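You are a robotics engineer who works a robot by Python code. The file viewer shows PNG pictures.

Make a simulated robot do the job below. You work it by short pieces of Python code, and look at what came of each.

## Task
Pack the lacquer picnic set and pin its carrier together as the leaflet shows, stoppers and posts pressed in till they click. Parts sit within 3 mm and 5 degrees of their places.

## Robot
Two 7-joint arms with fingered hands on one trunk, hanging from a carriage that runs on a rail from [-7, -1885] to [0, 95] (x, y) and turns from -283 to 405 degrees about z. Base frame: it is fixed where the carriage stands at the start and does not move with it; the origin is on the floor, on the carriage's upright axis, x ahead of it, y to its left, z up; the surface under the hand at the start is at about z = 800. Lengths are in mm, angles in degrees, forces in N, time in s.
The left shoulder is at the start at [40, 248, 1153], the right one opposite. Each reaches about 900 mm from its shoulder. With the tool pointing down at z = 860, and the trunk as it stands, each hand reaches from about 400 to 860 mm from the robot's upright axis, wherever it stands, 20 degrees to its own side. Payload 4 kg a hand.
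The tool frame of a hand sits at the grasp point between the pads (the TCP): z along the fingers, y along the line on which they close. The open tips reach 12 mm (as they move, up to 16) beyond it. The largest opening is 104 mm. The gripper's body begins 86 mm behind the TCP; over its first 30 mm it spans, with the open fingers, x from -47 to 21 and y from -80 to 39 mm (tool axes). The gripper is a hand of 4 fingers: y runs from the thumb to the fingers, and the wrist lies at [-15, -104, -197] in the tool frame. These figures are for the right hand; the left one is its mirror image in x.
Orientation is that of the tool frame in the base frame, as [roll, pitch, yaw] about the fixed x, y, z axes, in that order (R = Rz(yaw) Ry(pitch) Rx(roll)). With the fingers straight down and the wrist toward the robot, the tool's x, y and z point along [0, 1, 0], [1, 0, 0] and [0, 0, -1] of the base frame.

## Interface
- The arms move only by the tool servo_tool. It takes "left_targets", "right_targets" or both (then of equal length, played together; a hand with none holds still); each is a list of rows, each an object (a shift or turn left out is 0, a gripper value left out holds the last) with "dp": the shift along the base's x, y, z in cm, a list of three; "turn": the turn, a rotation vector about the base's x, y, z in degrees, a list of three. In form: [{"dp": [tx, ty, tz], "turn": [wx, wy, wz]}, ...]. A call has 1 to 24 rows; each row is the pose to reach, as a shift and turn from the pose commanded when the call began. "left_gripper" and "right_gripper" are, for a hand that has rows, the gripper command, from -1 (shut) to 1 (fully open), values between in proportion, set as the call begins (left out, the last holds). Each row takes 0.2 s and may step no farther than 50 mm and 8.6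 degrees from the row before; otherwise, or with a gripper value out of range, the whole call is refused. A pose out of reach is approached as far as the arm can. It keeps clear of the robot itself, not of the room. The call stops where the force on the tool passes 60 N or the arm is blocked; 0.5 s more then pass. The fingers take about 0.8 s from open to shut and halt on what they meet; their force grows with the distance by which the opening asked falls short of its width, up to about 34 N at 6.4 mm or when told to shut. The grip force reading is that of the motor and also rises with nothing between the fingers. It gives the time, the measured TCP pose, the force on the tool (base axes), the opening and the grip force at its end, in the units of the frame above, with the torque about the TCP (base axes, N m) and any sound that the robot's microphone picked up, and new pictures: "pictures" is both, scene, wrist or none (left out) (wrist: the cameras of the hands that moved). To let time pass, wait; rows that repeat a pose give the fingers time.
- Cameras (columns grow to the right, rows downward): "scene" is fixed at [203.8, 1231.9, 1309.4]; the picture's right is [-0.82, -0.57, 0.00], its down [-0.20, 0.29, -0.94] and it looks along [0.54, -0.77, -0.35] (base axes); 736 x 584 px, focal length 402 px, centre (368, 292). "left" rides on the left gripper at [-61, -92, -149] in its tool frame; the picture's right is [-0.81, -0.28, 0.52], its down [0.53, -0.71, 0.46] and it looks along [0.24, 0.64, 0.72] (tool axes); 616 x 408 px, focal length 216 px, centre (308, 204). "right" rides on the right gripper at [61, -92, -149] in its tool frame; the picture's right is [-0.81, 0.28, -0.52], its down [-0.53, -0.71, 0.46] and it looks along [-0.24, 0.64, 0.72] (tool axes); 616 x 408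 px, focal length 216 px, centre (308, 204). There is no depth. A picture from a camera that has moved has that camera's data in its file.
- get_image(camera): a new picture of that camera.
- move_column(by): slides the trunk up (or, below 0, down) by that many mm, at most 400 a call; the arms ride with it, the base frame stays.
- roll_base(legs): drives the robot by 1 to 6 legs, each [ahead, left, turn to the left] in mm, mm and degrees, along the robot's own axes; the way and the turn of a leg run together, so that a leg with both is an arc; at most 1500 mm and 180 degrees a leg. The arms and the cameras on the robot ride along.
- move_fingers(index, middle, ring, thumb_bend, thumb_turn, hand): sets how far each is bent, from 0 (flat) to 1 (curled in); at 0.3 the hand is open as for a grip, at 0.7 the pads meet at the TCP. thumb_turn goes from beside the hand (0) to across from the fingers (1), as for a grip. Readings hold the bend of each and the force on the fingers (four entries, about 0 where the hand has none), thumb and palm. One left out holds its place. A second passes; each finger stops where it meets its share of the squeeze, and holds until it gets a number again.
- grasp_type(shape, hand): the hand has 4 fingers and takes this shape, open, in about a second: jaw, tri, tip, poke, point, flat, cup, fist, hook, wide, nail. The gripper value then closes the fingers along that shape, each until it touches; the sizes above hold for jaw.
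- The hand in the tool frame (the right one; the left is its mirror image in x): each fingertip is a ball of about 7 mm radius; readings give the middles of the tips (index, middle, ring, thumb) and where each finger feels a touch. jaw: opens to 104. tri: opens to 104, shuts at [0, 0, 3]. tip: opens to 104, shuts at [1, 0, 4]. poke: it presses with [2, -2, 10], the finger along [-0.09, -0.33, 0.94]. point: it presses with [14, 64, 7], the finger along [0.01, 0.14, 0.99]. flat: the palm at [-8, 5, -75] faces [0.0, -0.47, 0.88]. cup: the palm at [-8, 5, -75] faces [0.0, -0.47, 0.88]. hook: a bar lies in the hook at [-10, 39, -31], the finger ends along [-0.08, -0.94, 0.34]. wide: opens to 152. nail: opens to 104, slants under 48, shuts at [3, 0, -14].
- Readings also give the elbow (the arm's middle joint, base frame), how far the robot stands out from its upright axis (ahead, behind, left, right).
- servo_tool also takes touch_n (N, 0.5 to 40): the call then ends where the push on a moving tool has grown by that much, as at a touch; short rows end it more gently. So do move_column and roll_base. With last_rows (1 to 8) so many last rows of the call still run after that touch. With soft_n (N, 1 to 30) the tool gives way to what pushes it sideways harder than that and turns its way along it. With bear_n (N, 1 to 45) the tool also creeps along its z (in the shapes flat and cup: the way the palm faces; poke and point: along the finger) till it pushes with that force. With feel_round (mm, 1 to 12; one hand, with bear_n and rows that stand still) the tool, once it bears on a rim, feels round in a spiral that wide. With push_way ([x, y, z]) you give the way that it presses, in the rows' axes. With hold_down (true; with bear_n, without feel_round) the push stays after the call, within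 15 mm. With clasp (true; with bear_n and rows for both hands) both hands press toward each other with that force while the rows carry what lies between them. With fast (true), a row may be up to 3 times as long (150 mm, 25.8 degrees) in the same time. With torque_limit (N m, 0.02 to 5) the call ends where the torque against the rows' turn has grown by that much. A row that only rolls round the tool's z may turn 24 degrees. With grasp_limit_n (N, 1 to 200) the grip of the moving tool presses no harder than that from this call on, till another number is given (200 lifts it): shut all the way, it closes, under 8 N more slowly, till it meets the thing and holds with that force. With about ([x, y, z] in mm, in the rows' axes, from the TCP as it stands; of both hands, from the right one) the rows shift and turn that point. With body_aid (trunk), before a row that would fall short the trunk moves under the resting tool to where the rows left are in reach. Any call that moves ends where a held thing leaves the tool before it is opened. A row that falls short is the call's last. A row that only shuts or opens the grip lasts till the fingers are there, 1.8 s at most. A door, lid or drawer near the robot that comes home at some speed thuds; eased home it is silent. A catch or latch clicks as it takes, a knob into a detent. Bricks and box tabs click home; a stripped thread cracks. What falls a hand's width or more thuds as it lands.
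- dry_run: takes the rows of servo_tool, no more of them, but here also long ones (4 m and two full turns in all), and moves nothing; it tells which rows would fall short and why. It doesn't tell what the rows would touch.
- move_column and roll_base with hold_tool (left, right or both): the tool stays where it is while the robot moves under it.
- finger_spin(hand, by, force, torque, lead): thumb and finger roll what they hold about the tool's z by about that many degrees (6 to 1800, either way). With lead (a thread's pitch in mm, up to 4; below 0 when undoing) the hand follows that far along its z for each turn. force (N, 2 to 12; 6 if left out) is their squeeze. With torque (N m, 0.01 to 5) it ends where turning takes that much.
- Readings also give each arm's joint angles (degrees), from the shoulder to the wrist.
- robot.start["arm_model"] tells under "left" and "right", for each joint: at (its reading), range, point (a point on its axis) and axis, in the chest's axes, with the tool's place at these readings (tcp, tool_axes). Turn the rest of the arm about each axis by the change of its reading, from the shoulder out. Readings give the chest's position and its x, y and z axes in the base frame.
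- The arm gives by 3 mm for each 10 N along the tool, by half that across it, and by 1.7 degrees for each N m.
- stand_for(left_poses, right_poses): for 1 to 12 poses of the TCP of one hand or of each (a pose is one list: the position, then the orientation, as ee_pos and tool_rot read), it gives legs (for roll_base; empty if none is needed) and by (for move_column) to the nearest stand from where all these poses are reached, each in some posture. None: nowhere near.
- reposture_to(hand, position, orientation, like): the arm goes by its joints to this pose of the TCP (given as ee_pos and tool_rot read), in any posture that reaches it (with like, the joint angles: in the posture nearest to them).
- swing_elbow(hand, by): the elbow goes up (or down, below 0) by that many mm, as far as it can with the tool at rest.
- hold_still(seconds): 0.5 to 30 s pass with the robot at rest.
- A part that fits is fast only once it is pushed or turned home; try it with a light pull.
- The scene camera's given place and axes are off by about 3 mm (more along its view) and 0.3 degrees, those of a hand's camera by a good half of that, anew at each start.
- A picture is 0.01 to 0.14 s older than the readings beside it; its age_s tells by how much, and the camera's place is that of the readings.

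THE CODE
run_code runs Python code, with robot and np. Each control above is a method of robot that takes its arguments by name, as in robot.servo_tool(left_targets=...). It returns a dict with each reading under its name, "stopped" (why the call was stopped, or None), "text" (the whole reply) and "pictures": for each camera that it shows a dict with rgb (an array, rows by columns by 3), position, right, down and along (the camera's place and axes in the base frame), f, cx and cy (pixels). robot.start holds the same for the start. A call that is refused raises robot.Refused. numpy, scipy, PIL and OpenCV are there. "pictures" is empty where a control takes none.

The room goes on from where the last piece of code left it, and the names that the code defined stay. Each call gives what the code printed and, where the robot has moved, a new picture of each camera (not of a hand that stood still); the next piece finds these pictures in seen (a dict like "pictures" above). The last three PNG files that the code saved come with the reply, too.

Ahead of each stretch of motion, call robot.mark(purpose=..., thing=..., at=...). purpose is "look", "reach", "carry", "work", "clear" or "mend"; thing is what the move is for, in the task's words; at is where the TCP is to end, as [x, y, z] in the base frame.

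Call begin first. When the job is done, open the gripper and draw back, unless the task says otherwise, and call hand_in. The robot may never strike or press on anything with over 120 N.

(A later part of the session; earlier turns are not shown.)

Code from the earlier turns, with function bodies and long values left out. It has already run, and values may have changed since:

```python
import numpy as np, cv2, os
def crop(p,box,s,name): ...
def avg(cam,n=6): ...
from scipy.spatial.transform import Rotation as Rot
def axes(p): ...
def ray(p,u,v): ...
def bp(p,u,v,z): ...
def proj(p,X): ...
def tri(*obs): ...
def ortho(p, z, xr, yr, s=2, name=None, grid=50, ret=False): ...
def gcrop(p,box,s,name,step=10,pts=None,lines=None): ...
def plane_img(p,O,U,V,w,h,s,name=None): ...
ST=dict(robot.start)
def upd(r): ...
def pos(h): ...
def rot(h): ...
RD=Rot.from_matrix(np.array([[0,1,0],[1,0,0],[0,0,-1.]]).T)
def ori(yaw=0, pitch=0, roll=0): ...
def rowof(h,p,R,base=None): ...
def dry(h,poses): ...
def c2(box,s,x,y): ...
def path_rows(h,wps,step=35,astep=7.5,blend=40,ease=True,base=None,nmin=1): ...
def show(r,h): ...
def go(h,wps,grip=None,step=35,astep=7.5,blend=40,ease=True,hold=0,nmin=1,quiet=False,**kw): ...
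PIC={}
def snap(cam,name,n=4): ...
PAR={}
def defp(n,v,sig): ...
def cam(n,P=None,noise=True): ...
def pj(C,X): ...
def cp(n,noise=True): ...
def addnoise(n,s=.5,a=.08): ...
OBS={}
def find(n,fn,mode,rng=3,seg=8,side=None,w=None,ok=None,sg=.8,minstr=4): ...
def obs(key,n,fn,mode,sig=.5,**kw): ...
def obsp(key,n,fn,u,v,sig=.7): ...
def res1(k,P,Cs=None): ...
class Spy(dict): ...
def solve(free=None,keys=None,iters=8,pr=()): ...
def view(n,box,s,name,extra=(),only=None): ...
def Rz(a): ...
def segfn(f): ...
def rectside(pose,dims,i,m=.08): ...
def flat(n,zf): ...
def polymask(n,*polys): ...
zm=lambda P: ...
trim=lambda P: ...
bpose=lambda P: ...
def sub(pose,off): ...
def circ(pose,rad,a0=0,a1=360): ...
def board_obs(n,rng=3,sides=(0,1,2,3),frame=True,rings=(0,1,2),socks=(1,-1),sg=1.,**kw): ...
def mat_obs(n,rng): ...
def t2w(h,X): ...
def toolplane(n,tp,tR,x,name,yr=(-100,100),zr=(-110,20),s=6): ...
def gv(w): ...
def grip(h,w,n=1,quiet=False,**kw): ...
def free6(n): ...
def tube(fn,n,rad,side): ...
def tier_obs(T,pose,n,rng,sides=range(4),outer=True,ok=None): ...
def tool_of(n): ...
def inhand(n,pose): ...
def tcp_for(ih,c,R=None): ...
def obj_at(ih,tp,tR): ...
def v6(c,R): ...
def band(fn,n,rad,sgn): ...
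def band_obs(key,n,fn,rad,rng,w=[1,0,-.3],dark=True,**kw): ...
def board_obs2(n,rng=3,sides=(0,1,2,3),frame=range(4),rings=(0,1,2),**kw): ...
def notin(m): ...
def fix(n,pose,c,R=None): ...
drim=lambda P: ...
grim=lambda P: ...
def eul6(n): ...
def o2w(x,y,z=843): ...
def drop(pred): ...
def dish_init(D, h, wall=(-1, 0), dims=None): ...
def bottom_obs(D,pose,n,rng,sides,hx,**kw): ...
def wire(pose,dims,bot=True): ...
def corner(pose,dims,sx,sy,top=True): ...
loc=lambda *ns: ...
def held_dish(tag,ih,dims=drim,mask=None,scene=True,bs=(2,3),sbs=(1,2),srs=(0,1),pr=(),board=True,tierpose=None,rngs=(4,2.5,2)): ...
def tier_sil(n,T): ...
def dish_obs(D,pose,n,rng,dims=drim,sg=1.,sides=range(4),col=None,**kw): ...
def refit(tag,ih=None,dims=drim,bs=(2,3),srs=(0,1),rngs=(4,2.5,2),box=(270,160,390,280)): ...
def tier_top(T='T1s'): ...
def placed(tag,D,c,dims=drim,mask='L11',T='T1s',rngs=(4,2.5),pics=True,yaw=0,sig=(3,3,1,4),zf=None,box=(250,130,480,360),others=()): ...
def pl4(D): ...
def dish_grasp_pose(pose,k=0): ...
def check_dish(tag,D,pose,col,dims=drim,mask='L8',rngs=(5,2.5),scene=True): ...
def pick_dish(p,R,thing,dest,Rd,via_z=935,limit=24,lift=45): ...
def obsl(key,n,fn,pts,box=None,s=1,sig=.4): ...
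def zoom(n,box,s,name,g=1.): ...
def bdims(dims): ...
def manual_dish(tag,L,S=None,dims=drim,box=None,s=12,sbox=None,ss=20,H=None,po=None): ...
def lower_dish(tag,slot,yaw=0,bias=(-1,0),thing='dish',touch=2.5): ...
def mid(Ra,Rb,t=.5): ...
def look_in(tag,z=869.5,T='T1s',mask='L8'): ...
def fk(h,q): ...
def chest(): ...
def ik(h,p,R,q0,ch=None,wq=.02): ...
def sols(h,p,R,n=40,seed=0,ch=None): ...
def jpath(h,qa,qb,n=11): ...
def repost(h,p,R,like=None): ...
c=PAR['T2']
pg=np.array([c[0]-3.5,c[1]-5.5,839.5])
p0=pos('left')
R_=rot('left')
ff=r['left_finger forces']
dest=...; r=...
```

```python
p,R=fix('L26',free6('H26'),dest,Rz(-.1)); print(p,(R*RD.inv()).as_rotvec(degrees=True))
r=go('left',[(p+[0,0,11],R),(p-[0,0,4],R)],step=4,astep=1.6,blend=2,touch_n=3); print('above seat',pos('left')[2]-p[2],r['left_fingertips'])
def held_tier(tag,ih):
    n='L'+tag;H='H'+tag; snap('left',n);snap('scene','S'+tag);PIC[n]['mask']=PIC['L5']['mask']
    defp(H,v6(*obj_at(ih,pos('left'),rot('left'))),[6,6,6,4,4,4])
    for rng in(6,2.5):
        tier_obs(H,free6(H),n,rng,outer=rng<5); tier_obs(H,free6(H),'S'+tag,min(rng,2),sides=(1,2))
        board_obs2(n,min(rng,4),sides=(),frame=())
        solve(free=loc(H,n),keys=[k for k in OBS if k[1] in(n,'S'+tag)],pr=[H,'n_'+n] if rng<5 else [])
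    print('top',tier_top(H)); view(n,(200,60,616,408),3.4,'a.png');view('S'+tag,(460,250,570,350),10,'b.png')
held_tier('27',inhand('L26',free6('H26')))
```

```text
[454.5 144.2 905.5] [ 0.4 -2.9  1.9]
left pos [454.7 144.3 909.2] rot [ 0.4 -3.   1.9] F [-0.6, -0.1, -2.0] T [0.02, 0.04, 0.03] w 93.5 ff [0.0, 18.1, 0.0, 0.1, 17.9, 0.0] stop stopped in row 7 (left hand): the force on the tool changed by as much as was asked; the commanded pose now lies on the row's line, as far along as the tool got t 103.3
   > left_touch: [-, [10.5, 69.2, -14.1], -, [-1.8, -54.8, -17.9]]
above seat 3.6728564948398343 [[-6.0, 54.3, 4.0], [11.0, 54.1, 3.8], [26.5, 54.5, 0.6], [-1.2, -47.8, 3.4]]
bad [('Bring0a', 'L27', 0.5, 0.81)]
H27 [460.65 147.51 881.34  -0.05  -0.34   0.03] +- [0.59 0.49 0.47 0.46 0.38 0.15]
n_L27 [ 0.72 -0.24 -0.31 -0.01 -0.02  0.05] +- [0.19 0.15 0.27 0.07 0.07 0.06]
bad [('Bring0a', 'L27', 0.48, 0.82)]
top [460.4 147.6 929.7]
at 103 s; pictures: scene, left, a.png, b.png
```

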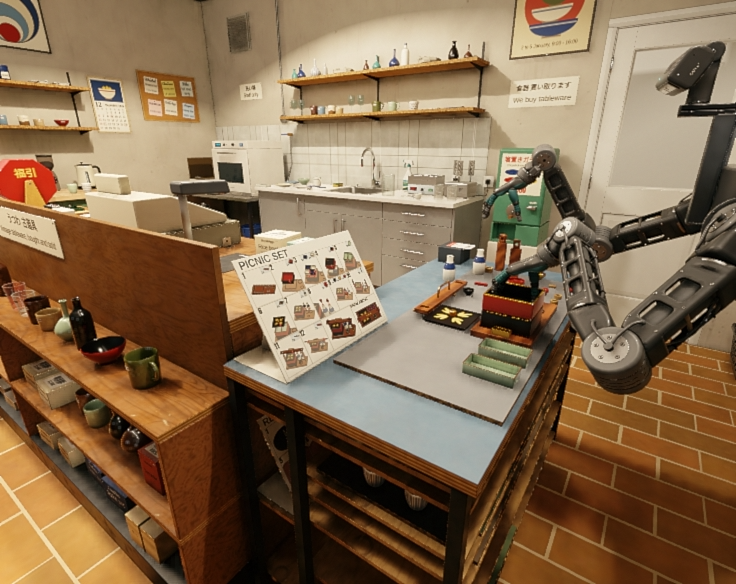

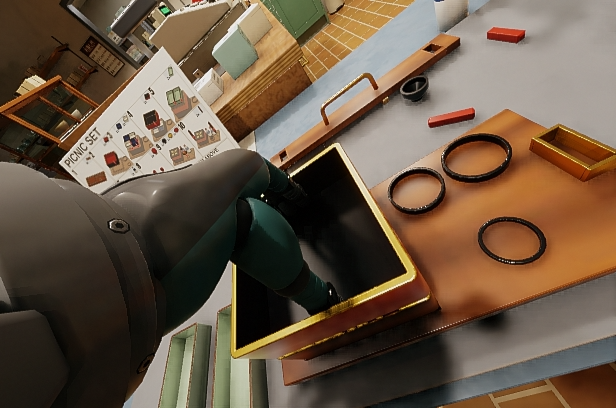

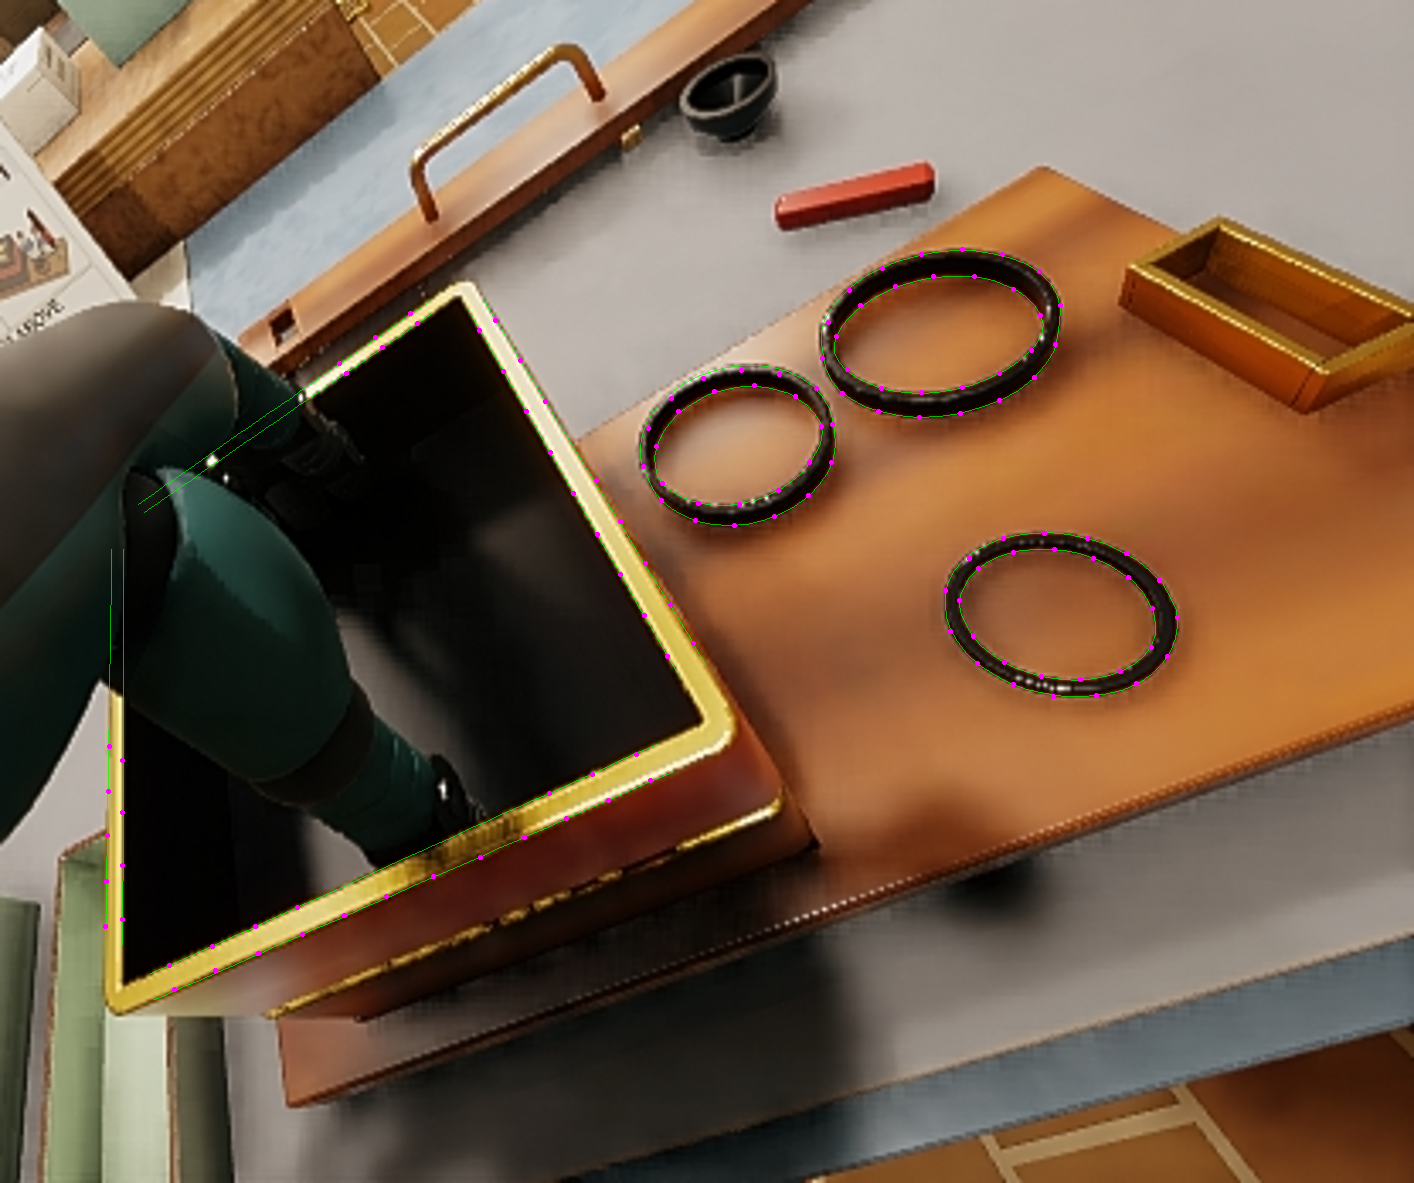

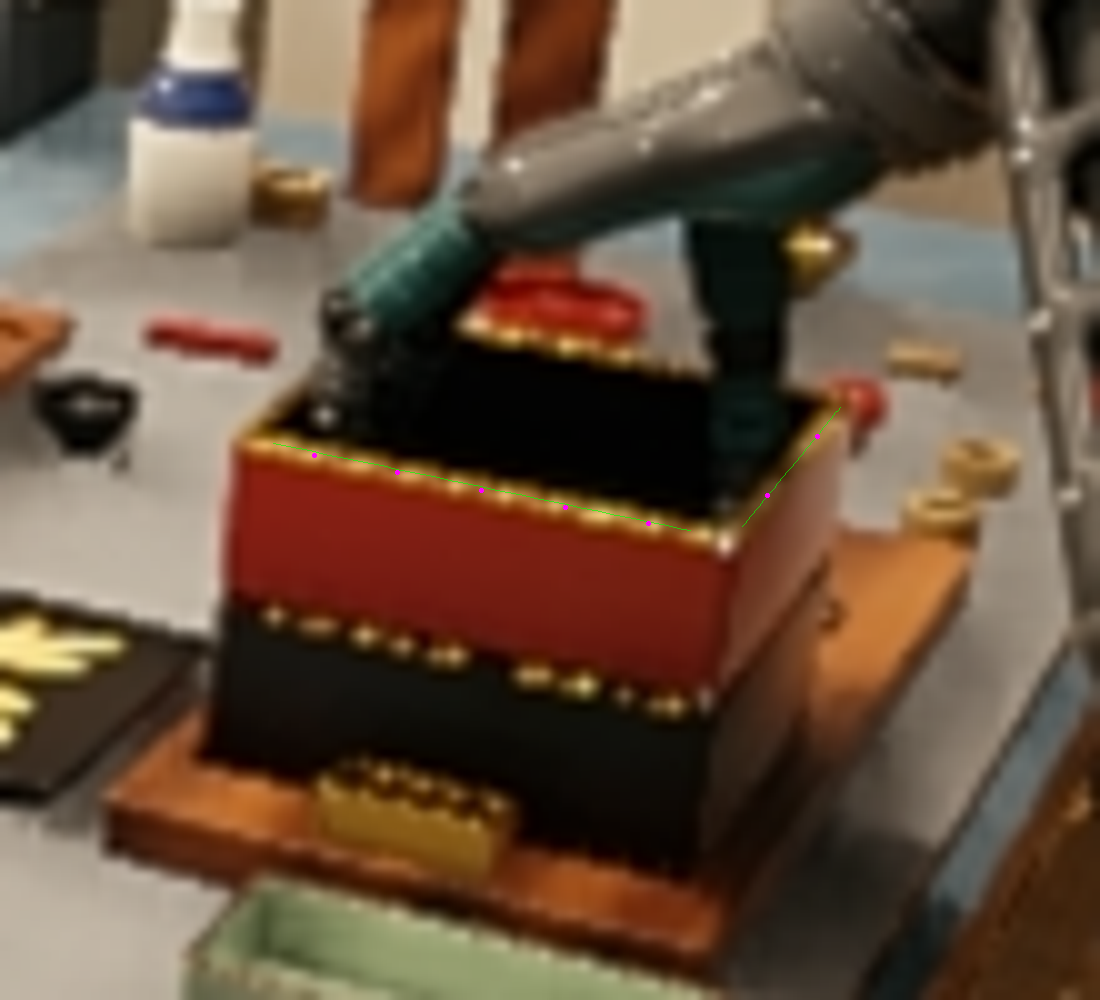

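```python
p0=pos('left');R_=rot('left')
r=go('left',[(p0+[-1.4,.2,0.3],R_),(p0+[-1.4,.2,-7],R_)],step=1.5,blend=.5,touch_n=3.5); print(pos('left')-p0,r['left_fingertips'])
held_tier('28',inhand('L27',free6('H27')))
```

```text
left pos [455.  145.  904.4] rot [ 0.3 -3.3  2. ] F [-0.6, -1.6, 0.0] T [0.05, -0.2, 0.24] w 93.2 ff [0.0, 15.2, 0.1, 0.0, 14.9, 0.0] stop stopped in row 7 (left hand): the force on the tool changed by as much as was asked; the commanded pose now lies on the row's line, as far along as the tool got t 105.6
   > left_touch: [-, [11.6, 70.3, -11.9], -, [2.2, -55.3, -18.9]]
[ 0.3  0.7 -4.8] [[-6.0, 54.3, 4.0], [12.3, 54.9, 3.7], [26.5, 54.5, 0.6], [-1.0, -48.3, 2.6]]
bad [('Bring0a', 'L28', 0.58, 0.92)]
H28 [460.   148.98 877.63   0.    -0.13  -1.03] +- [0.58 0.48 0.46 0.43 0.37 0.14]
n_L28 [ 0.49 -0.89  0.06 -0.01  0.    0.02] +- [0.18 0.14 0.27 0.06 0.07 0.06]
bad [('Bring0a', 'L28', 0.54, 0.9)]
top [459.9 149.  926. ]
at 106 s; pictures: scene, left, a.png, b.png
```

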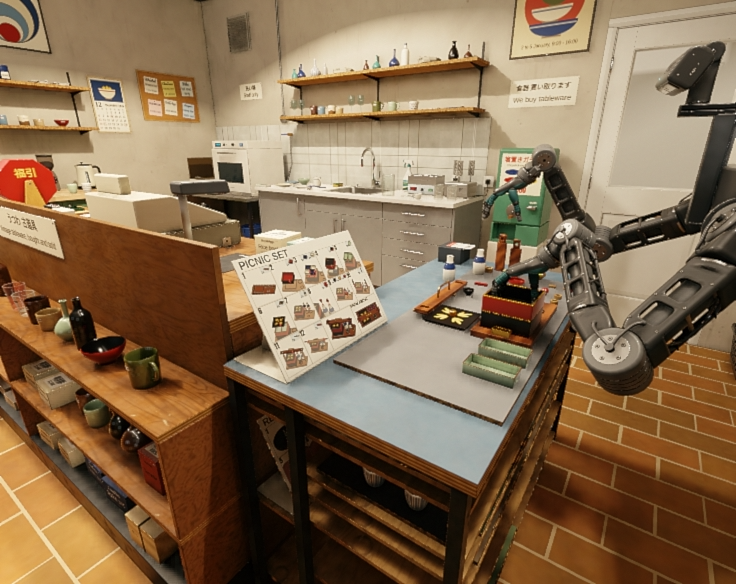

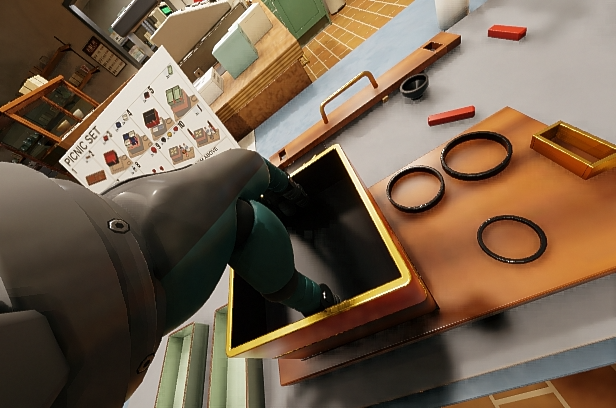

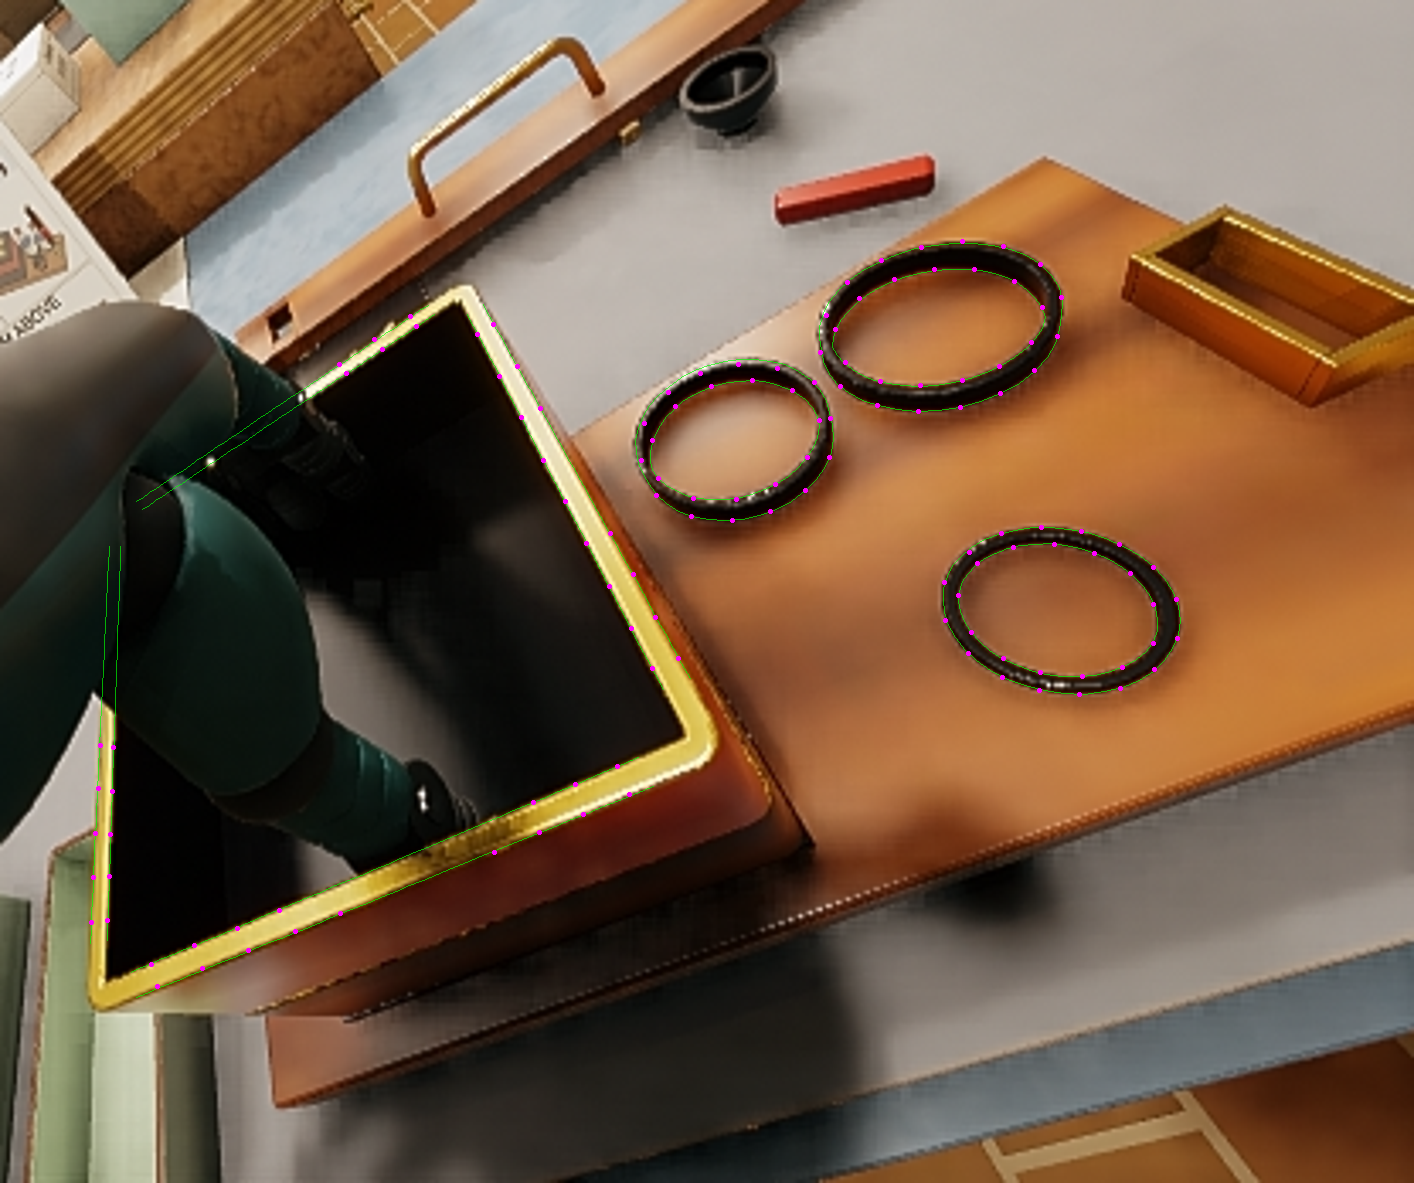

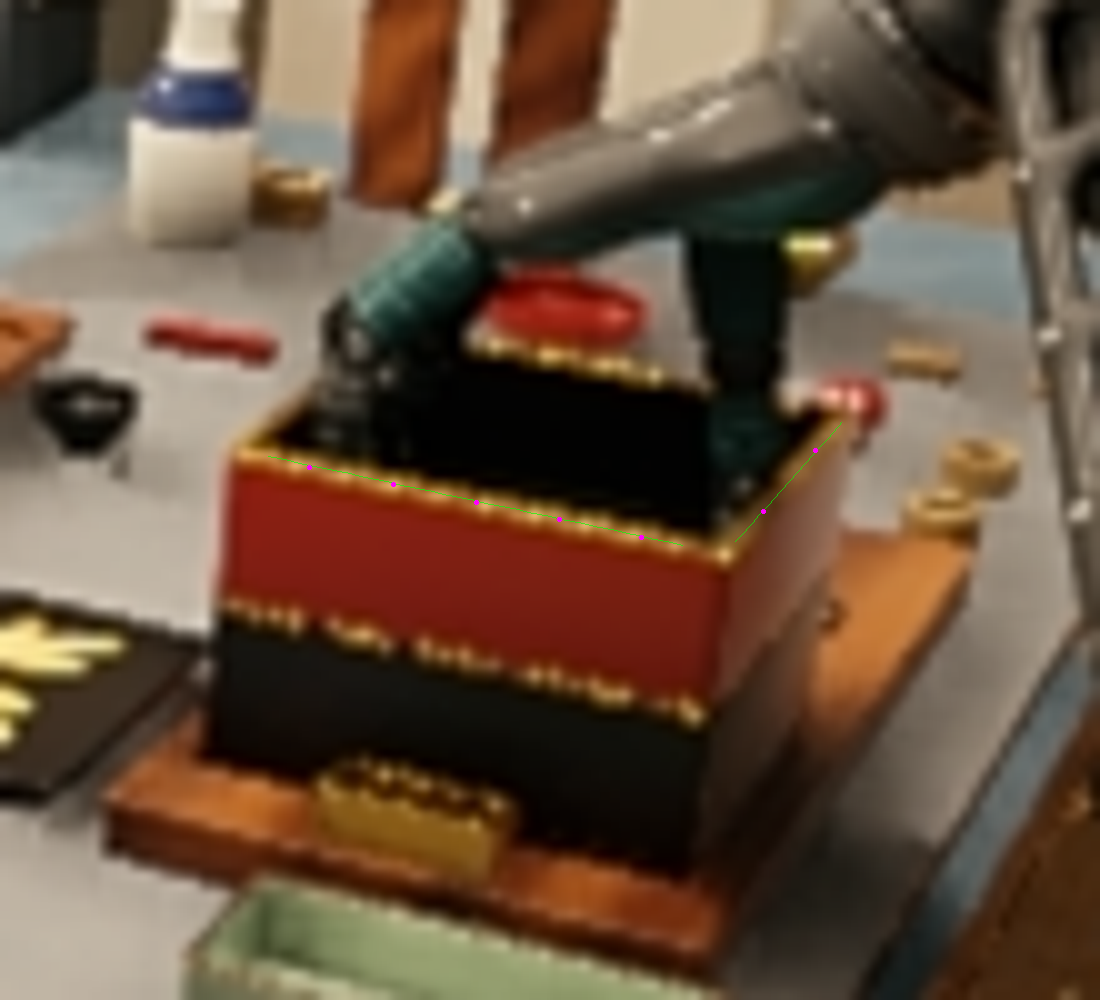

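```python
def ih_pinch(pin_dish,yaw,pitch,pin_tool=(0,1,3.)):
    Rh=Rot.from_euler('z',yaw,degrees=True)*Rot.from_euler('y',pitch,degrees=True)*RD
    tp_d=np.array(pin_dish,float)-Rh.apply(pin_tool); return (Rh.inv().apply(-tp_d),Rh.inv())
print(PAR['gdish'],PAR['G1'],PAR['G2'],PAR['dish'])
gh=PAR['gdish'][1]; dh=PAR['dish'][1]
IHG1=ih_pinch((0,gh,dh-8),-90,-10); IHG2=ih_pinch((0,-gh,dh-4.5),-90,-3)
T2c=tier_top('H28'); Ry=Rz(PAR['H28'][5]); floor2=T2c[2]-37.6
slotA=np.r_[T2c[:2],floor2]+Ry@np.array([0,-30.7,0]); slotB=np.r_[T2c[:2],floor2]+Ry@np.array([0,30.7,0])
p,R=tcp_for(IHG1,*flat('G1',zm)(PAR)); pd,Rd=tcp_for(IHG1,slotA+[0,0,46],Ry); p2,R2=tcp_for(IHG2,*flat('G2',zm)(PAR)); pd2,Rd2=tcp_for(IHG2,slotB+[0,0,46],Ry)
print(p,pd,p2,pd2)
p0=pos('left');R_=rot('left')
wp=[(p0+[0,0,58],R_),((465,260,960),mid(R_,R,.55)),(p+[5,0,85],R),(p+[0,0,50],R)]
print(dry('left',wp+[(p,R),(p+[0,0,110],R),(pd+[0,0,20],Rd),(pd-[0,0,46],Rd),(pd+[0,0,20],Rd),(p2+[0,0,100],R2),(p2,R2),(p2+[0,0,110],R2),(pd2+[0,0,20],Rd2),(pd2-[0,0,35],Rd2),(pd2+[0,0,10],Rd2),((560,160,950),ori(-40)),((627,170,835),ori(0))]))
```

```text
[59.  28.5] [425.1 312.    0.7] [425.2 412.7  -0. ] [28.4 25.4]
[424.7 342.  833.5] [459.9 148.3 954.6] [425.2 385.3 837.2] [460.  152.3 958.3]
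every row is in reach
left fingertips at the last pose, as now bent (base frame): [[680.0, 165.0, 831.0], [681.0, 183.0, 831.0], [681.0, 197.0, 835.0], [578.0, 170.0, 832.0]]
at 106 s; pictures: scene
```

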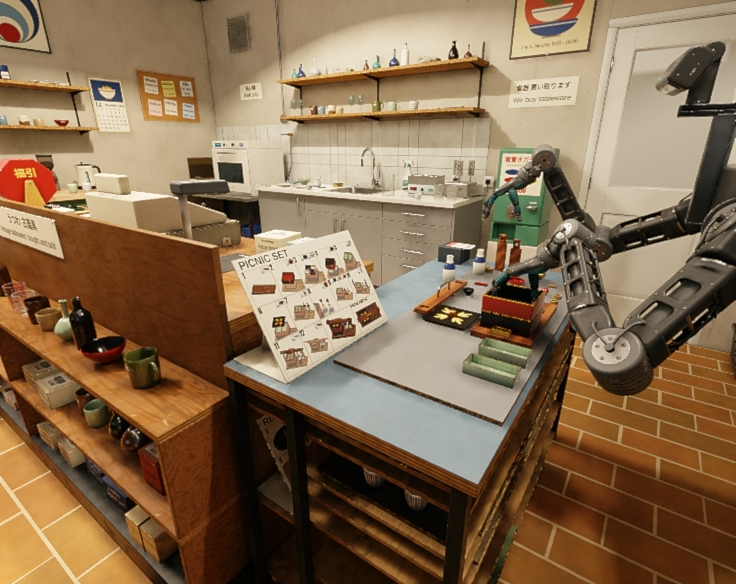

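```python
robot.mark(purpose='clear',thing='red tier',at=(p0+[0,0,58]).tolist())
r=grip('left',76,1,quiet=True); print(r['stopped'],r['left_gripper_width'])
robot.mark(purpose='reach',thing='green dish',at=p.tolist())
r=go('left',wp,step=32,astep=7.8,blend=30); print(r['left_joint angles'],r['left_elbow'])
upd(robot.grasp_type(shape='tri',hand='left'))
snap('left','L29');snap('scene','S29');PIC['L29']['mask']=PIC['L0']['mask']
print(ST['left_fingertips'])
view('L29',(200,60,616,408),3.4,'a.png',extra=wire(flat('G1',zm),grim,False)+wire(flat('G2',zm),grim,False)+wire(free6('H28'),trim,False));
```

```text
None 75.9
left pos [425.6 341.2 882.7] rot [ -7.6  -8.  -89.2] F [0.7, 0.8, 0.8] T [-0.01, 0.01, -0.01] w 75.6 ff [0.0, 0.2, 0.0, 0.0, 0.0, 0.0] stop None t 110.0
[8.3, 57.4, -0.3, 102.9, 105.4, -91.4, -71.3] [98.3, 520.7, 982.5]
[[-8.9, 55.5, 3.9], [8.9, 59.2, 3.2], [25.5, -6.8, -53.1], [0.1, -58.6, 1.0]]
at 111 s; pictures: scene, left, a.png
```

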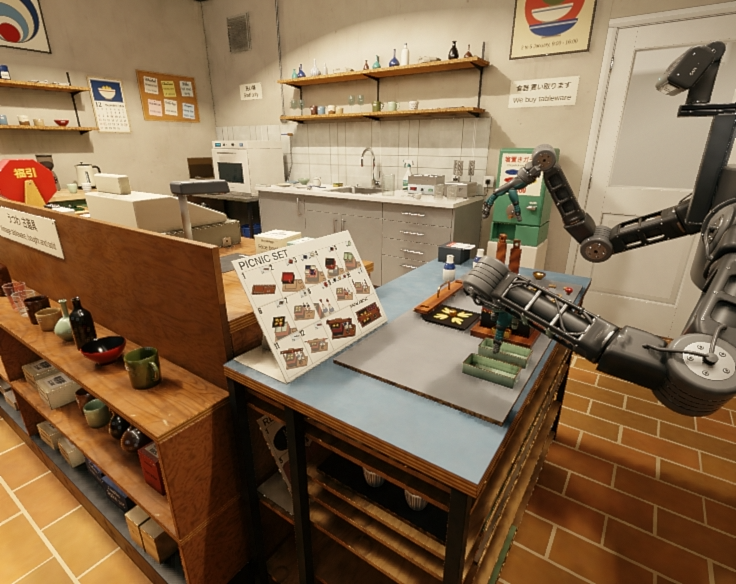

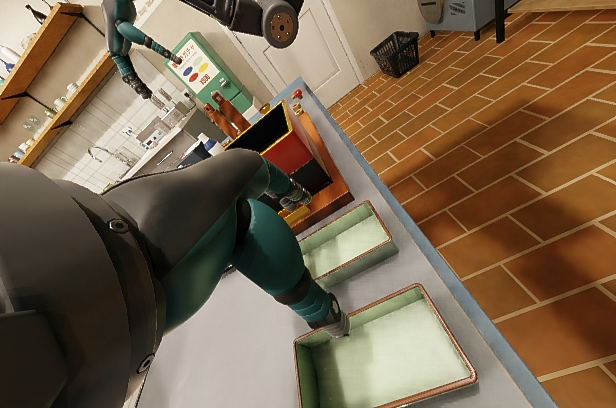

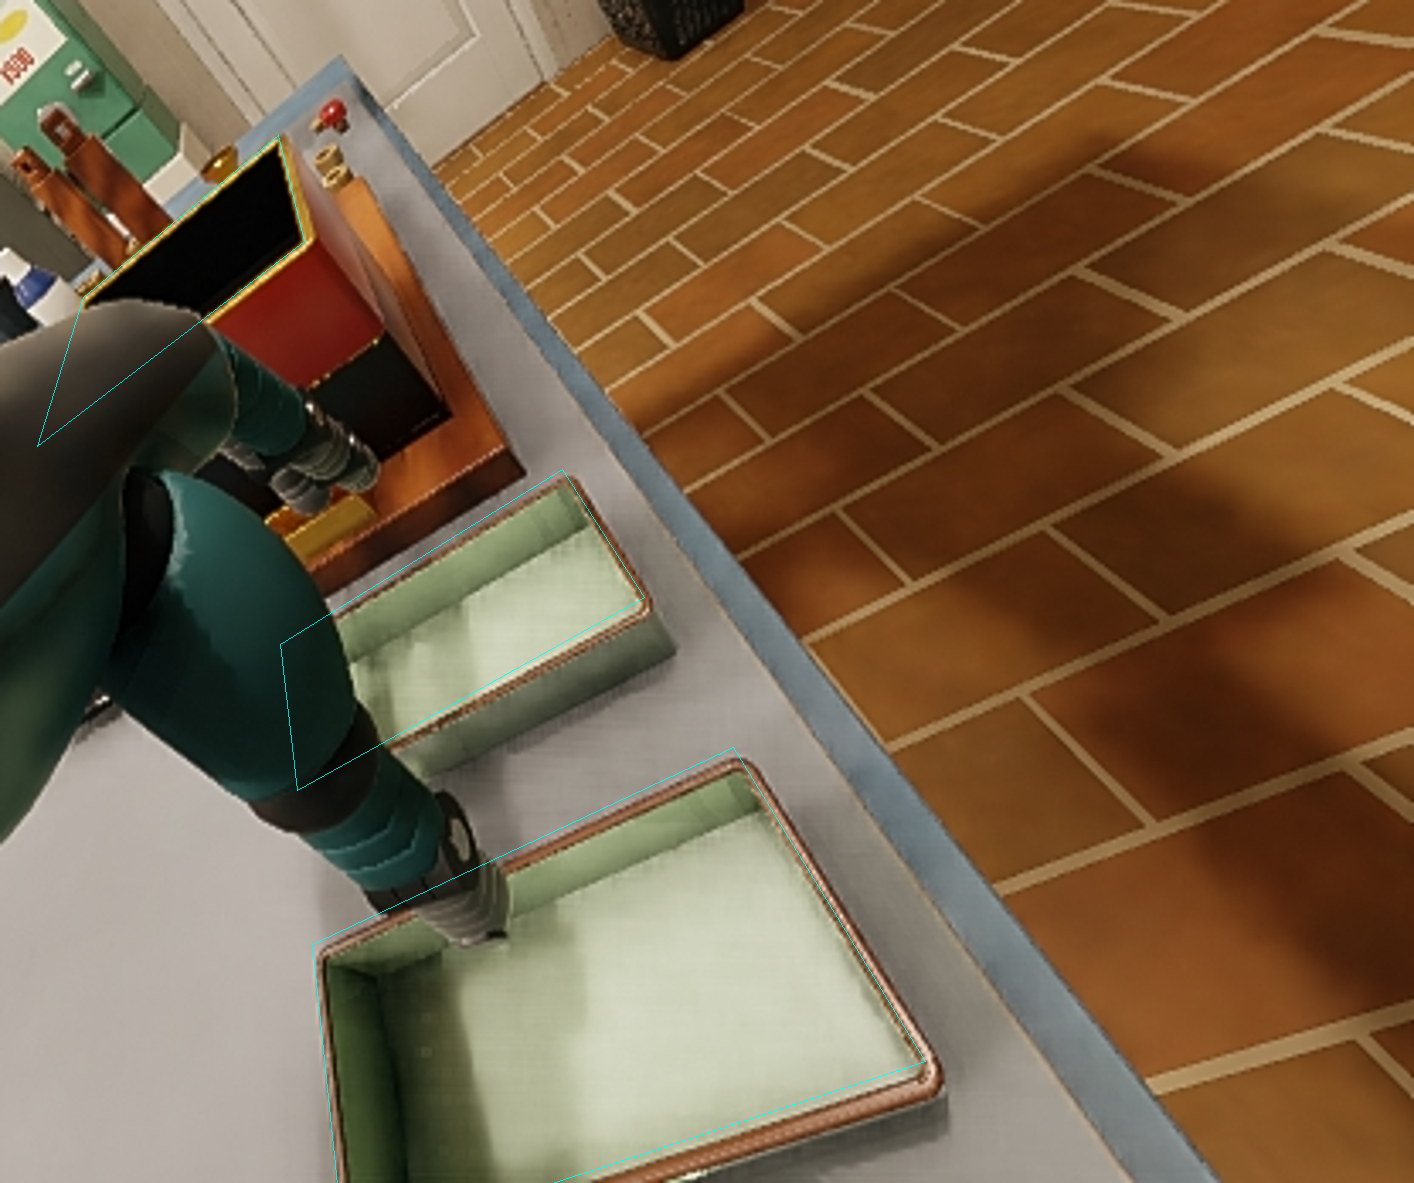

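```python
for rng in(5,3):
    dish_obs('G1',flat('G1',zm),'L29',rng,dims=grim,sg=1.3,col='red');dish_obs('G2',flat('G2',zm),'L29',rng*1.3,dims=grim,sg=2,col='red')
    obs('matnear','L29',segfn(lambda P:((P['mat'][0],-100,zm(P)),(P['mat'][0],450,zm(P)))),'dn',side=(-1,0,0),w=[1,0,0],rng=rng,seg=15)
    solve(pr=['G1','G2','n_L29','c_left','gdish'] if rng<4 else [],free=None if rng<4 else loc('L29'))
p,R=tcp_for(IHG1,*flat('G1',zm)(PAR)); p=p-PAR['n_L29'][:3]; print(p)
r=go('left',[(p,R)],grip=gv(20),step=9); print(r['left_fingertips'])
r=grip('left',0,1,grasp_limit_n=26)
robot.mark(purpose='carry',thing='green dish',at=(pd-[0,0,46]).tolist())
r=go('left',[(p+[0,0,60],R),(p+[5,-15,135],R),(pd+[0,10,18],Rd),(pd+[0,0,4],Rd)],step=26,blend=30); print(r['left_fingertips'],r['left_joint angles'])
snap('left','L30');snap('scene','S30')
defp('H30',v6(*obj_at(IHG1,pos('left'),rot('left'))),[5,5,5,8,8,8])
BX3=(250,150,420,320); view('L30',BX3,7,'a.png',extra=wire(free6('H30'),grim)); zoom('L30',BX3,7,'c.png',.8)
```

```text
bad []
G1 [425.38 312.66   0.52] +- [0.24 0.24 0.12]
G2 [425.5  413.25  -0.09] +- [0.23 0.25 0.13]
n_L29 [ 0.34 -1.52  1.13  0.01  0.01  0.06] +- [0.3  0.31 0.24 0.07 0.08 0.05]
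c_left [-0.21 -1.65  0.55  0.02 -0.2  -0.    0.    0.  ] +- [0.42 0.43 0.46 0.04 0.04 0.03 0.   0.  ]
gdish [59.06 28.53] +- [0.09 0.04]
bad [('Bring0a', 'L5', 0.58, 0.95), ('Bring0a', 'L6', 0.6, 0.98), ('H12r0', 'S12', -0.85, 0.85), ('Bring0a', 'L12', 0.49, 1.05), ('DW1r3', 'L15', 0.53, 1.15), ('Bring1a', 'L16', 0.41, 0.96), ('T1sout0', 'L19', 0.94, 1.35), ('T1sin1', 'L19', 0.21, 0.83), ('G1r0', 'L15', 0.43, 1.47), ('T1sin2', 'L22', -0.08, 1.08), ('Bring0a', 'L27', 0.49, 0.8), ('Bring0a', 'L28', 0.54, 0.89)]
[424.8 344.2 832.4]
left pos [423.7 344.5 832.8] rot [ -7.6  -7.9 -89.2] F [-0.8, 0.6, 0.0] T [0.04, 0.02, 0.02] w 18.2 ff [1.0, 0.5, 0.0, 0.0, 1.7, 0.1] stop None t 113.0
   > left_touch: [[-7.6, 4.3, 1.1], [8.8, 3.9, 0.6], -, [-0.8, 0.7, -0.3]]
[[-8.6, 9.9, 2.2], [8.7, 11.0, 1.3], [25.1, -7.3, -57.3], [-1.0, -4.3, -0.9]]
left pos [424.  344.4 832.8] rot [ -7.6  -7.9 -89.2] F [1.0, 0.4, -1.0] T [0.0, 0.03, 0.04] w 4.8 ff [11.3, 8.3, 0.0, 0.0, 19.5, 0.0] stop None t 114.7
   > left_mean force: [0.16, 0.01, 0.21]
   > left_touch: [[-8.1, 0.5, 1.9], [7.8, 3.4, 0.9], -, [0.7, -1.4, 2.3]]
   > right_mean force: [0.0, 0.08, 0.11]
   tips [[-8.4, 5.0, 2.6], [7.6, 6.8, 1.9], [25.2, -6.9, -61.1], [-0.2, -6.4, 1.4]] gf 25.8
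left pos [458.6 147.8 959.2] rot [ -8.2  -7.9 -90.8] F [0.3, -0.5, -2.1] T [0.06, -0.01, 0.04] w 4.4 ff [11.4, 8.6, 0.0, 0.0, 19.8, 0.1] stop None t 117.9
   > left_touch: [[-10.1, 2.1, 2.0], [10.9, 2.5, 1.2], -, [0.2, -1.3, 2.1]]
[[-10.3, 6.2, 3.4], [11.0, 7.5, 1.4], [25.9, -3.2, -65.1], [-0.2, -6.4, 1.4]] [37.2, 41.3, -24.8, 109.9, 94.6, -88.6, -43.7]
at 118 s; pictures: scene, left, a.png, c.png
```

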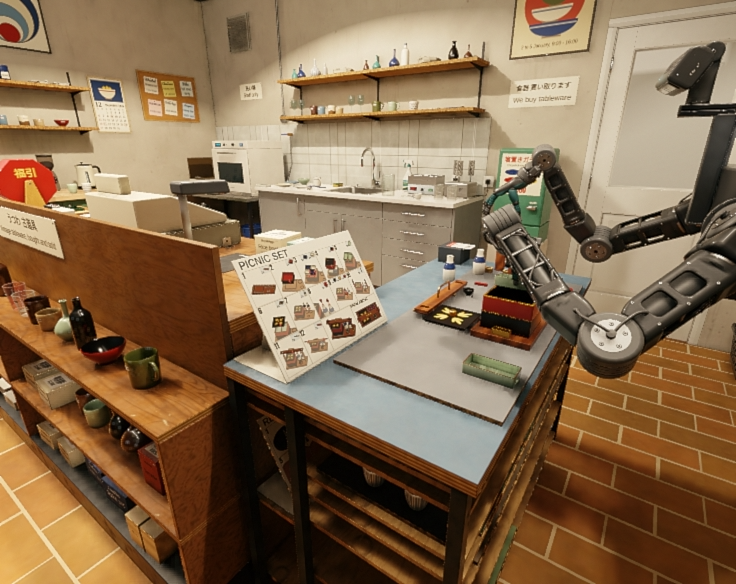

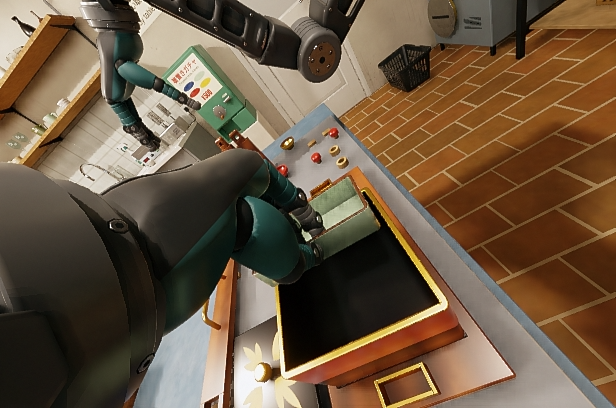

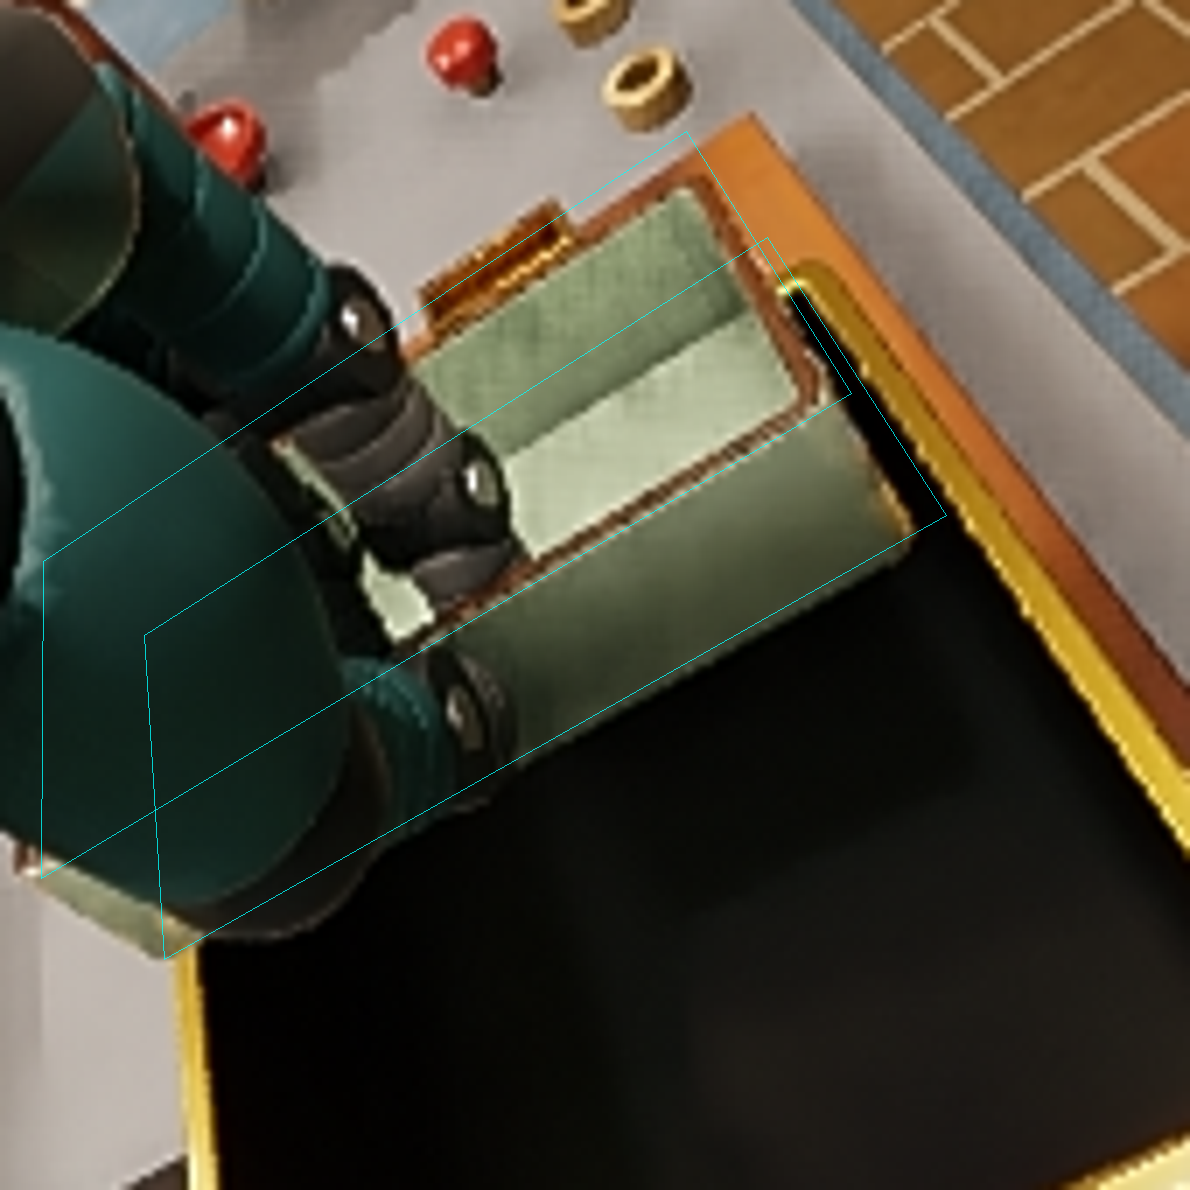

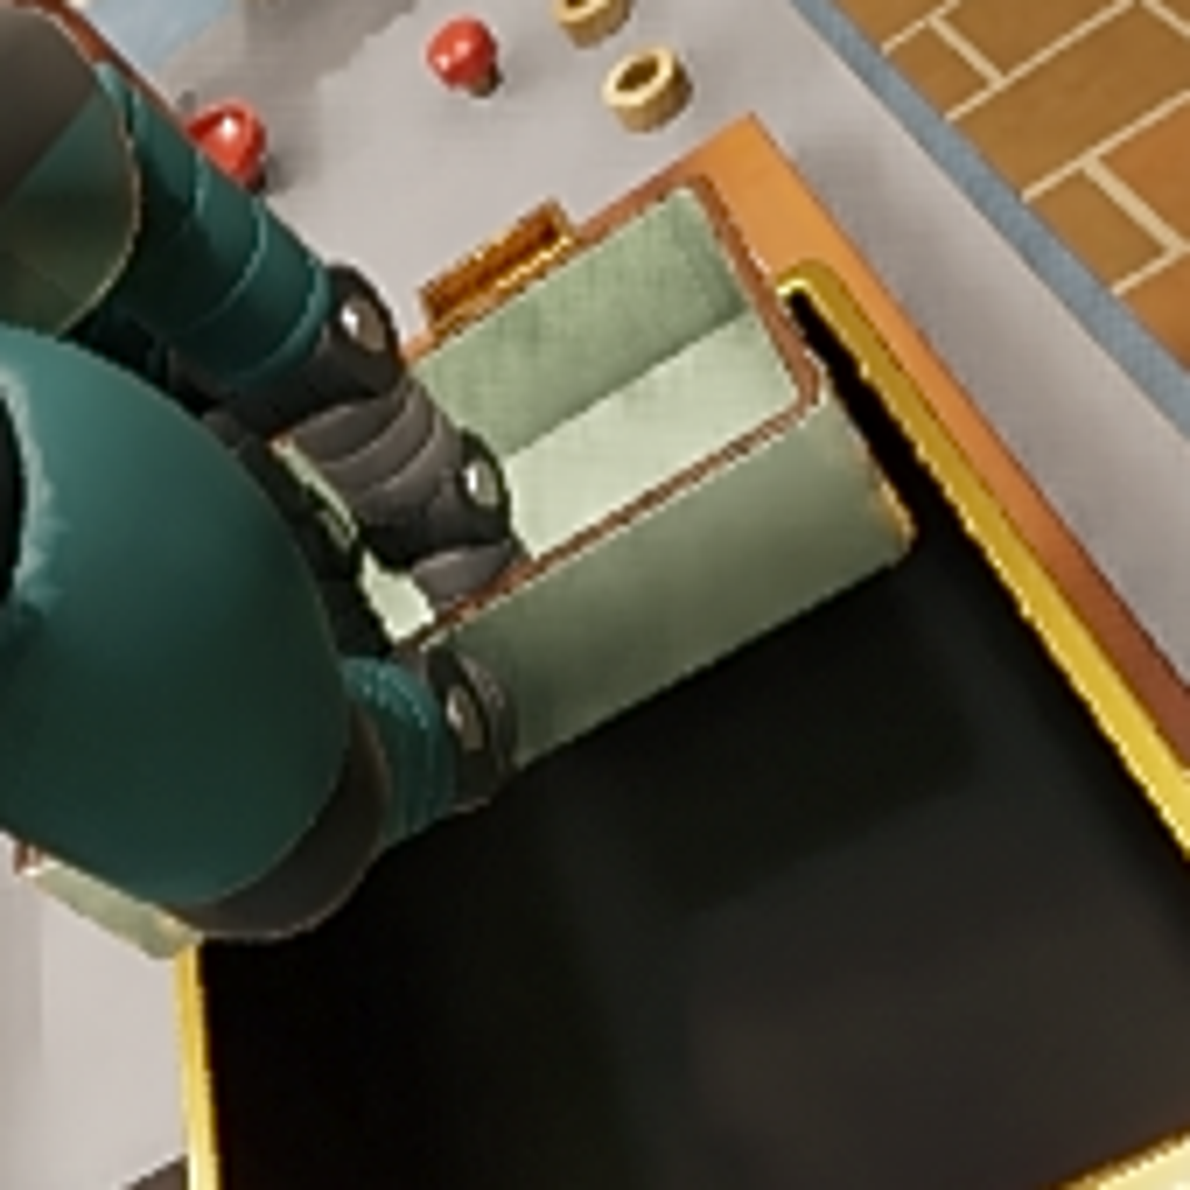

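```python
defp('T2s',PAR['H28'],[2,2,1,.5,.5,1.5])
polymask('L30',[(0,160),(100,186),(150,175),(240,148),(262,152),(300,188),(325,225),(324,262),(290,285),(230,263),(165,335),(130,408),(0,408)])
dm=cv2.fillPoly(np.zeros((408,616),np.uint8),[np.array([(250,280),(255,230),(350,170),(364,196),(384,228),(272,290)],np.int32)],1)>0
for rng in(5,2.5):
    tier_obs('T2s',free6('T2s'),'L30',rng,ok=notin(dm))
    for i in range(4):
        obs(f'T2srim{i}','L29',rectside(free6('T2s'),trim,i),'ridge',rng=3,sg=1,w=[.5,.8,-.6],minstr=4)
        obs(f'T2srim{i}','S30',rectside(free6('T2s'),trim,i),'ridge',rng=2,sg=1,w=[.5,.8,-.6],minstr=4,ok=lambda uv,X:X[:,1]>140)
    obs('matnear','L30',segfn(lambda P:((P['mat'][0],-300,zm(P)),(P['mat'][0],350,zm(P)))),'dn',side=(-1,0,0),w=[1,0,0],rng=rng,seg=15)
    obs('Bside1','L30',rectside(bpose,lambda P:(*P['bdim'],0),1,.04),'edge',rng=rng,seg=14,minstr=8,ok=lambda uv,X:(uv[:,0]>445))
    solve(free=loc('T2s','L30','L29'),pr=['T2s','n_L30'])
po=free6('H30')
manual_dish('30',dict(r3=[(430,343),(600,228),(680,175)],r2=[(715,195),(765,285),(812,370)],r1=[(430,628),(600,527),(780,420),(40,862)],b1=[(530,760),(700,668),(880,570),(175,953)],r0=[(20,850)]),dims=grim,box=BX3,s=7)
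obsp('H30c1','L30',corner(po,grim,-1,1,False),250+908/7,150+545/7,.8);obsp('H30c2','L30',corner(po,grim,1,1,False),250+163/7,150+957/7,.8)
solve(free=loc('H30','L30'),pr=['H30'],keys=[k for k in OBS if k[1]=='L30'])
print(tier_top('T2s'))
view('L30',(240,150,520,408),5,'a.png',extra=wire(po,grim));view('S30',(470,250,560,330),12,'b.png',extra=wire(po,grim));
```

```text
T2s [459.64 150.62 878.55   0.01  -0.16  -0.47] +- [0.33 0.3  0.28 0.19 0.26 0.15]
n_L30 [ 0.06 -0.07 -0.18 -0.    0.08  0.07] +- [0.22 0.2  0.37 0.07 0.07 0.05]
bad [('T2sout0', 'L30', -1.07, 2.4), ('Bside1', 'L30', -0.53, 1.26)]
T2s [459.65 150.65 878.56   0.01  -0.15  -0.49] +- [0.33 0.3  0.28 0.19 0.26 0.15]
n_L30 [ 0.08 -0.05 -0.17 -0.    0.08  0.07] +- [0.22 0.2  0.37 0.07 0.07 0.05]
bad []
H30 [459.39 122.2  938.47   8.01   1.03  -2.59] +- [0.31 0.55 0.52 0.34 0.42 0.43]
n_L30 [ 0.08 -0.05 -0.17 -0.    0.08  0.07] +- [0.12 0.1  0.24 0.06 0.05 0.04]
bad []
H30 [459.32 121.94 938.26   7.95   1.21  -2.87] +- [0.32 0.54 0.52 0.34 0.42 0.43]
bad [('H30c1', 'L30', 1.0, 2.24), ('H30c2', 'L30', -0.38, 1.85)]
[459.5 150.6 927. ]
at 118 s; pictures: a.png, b.png
```

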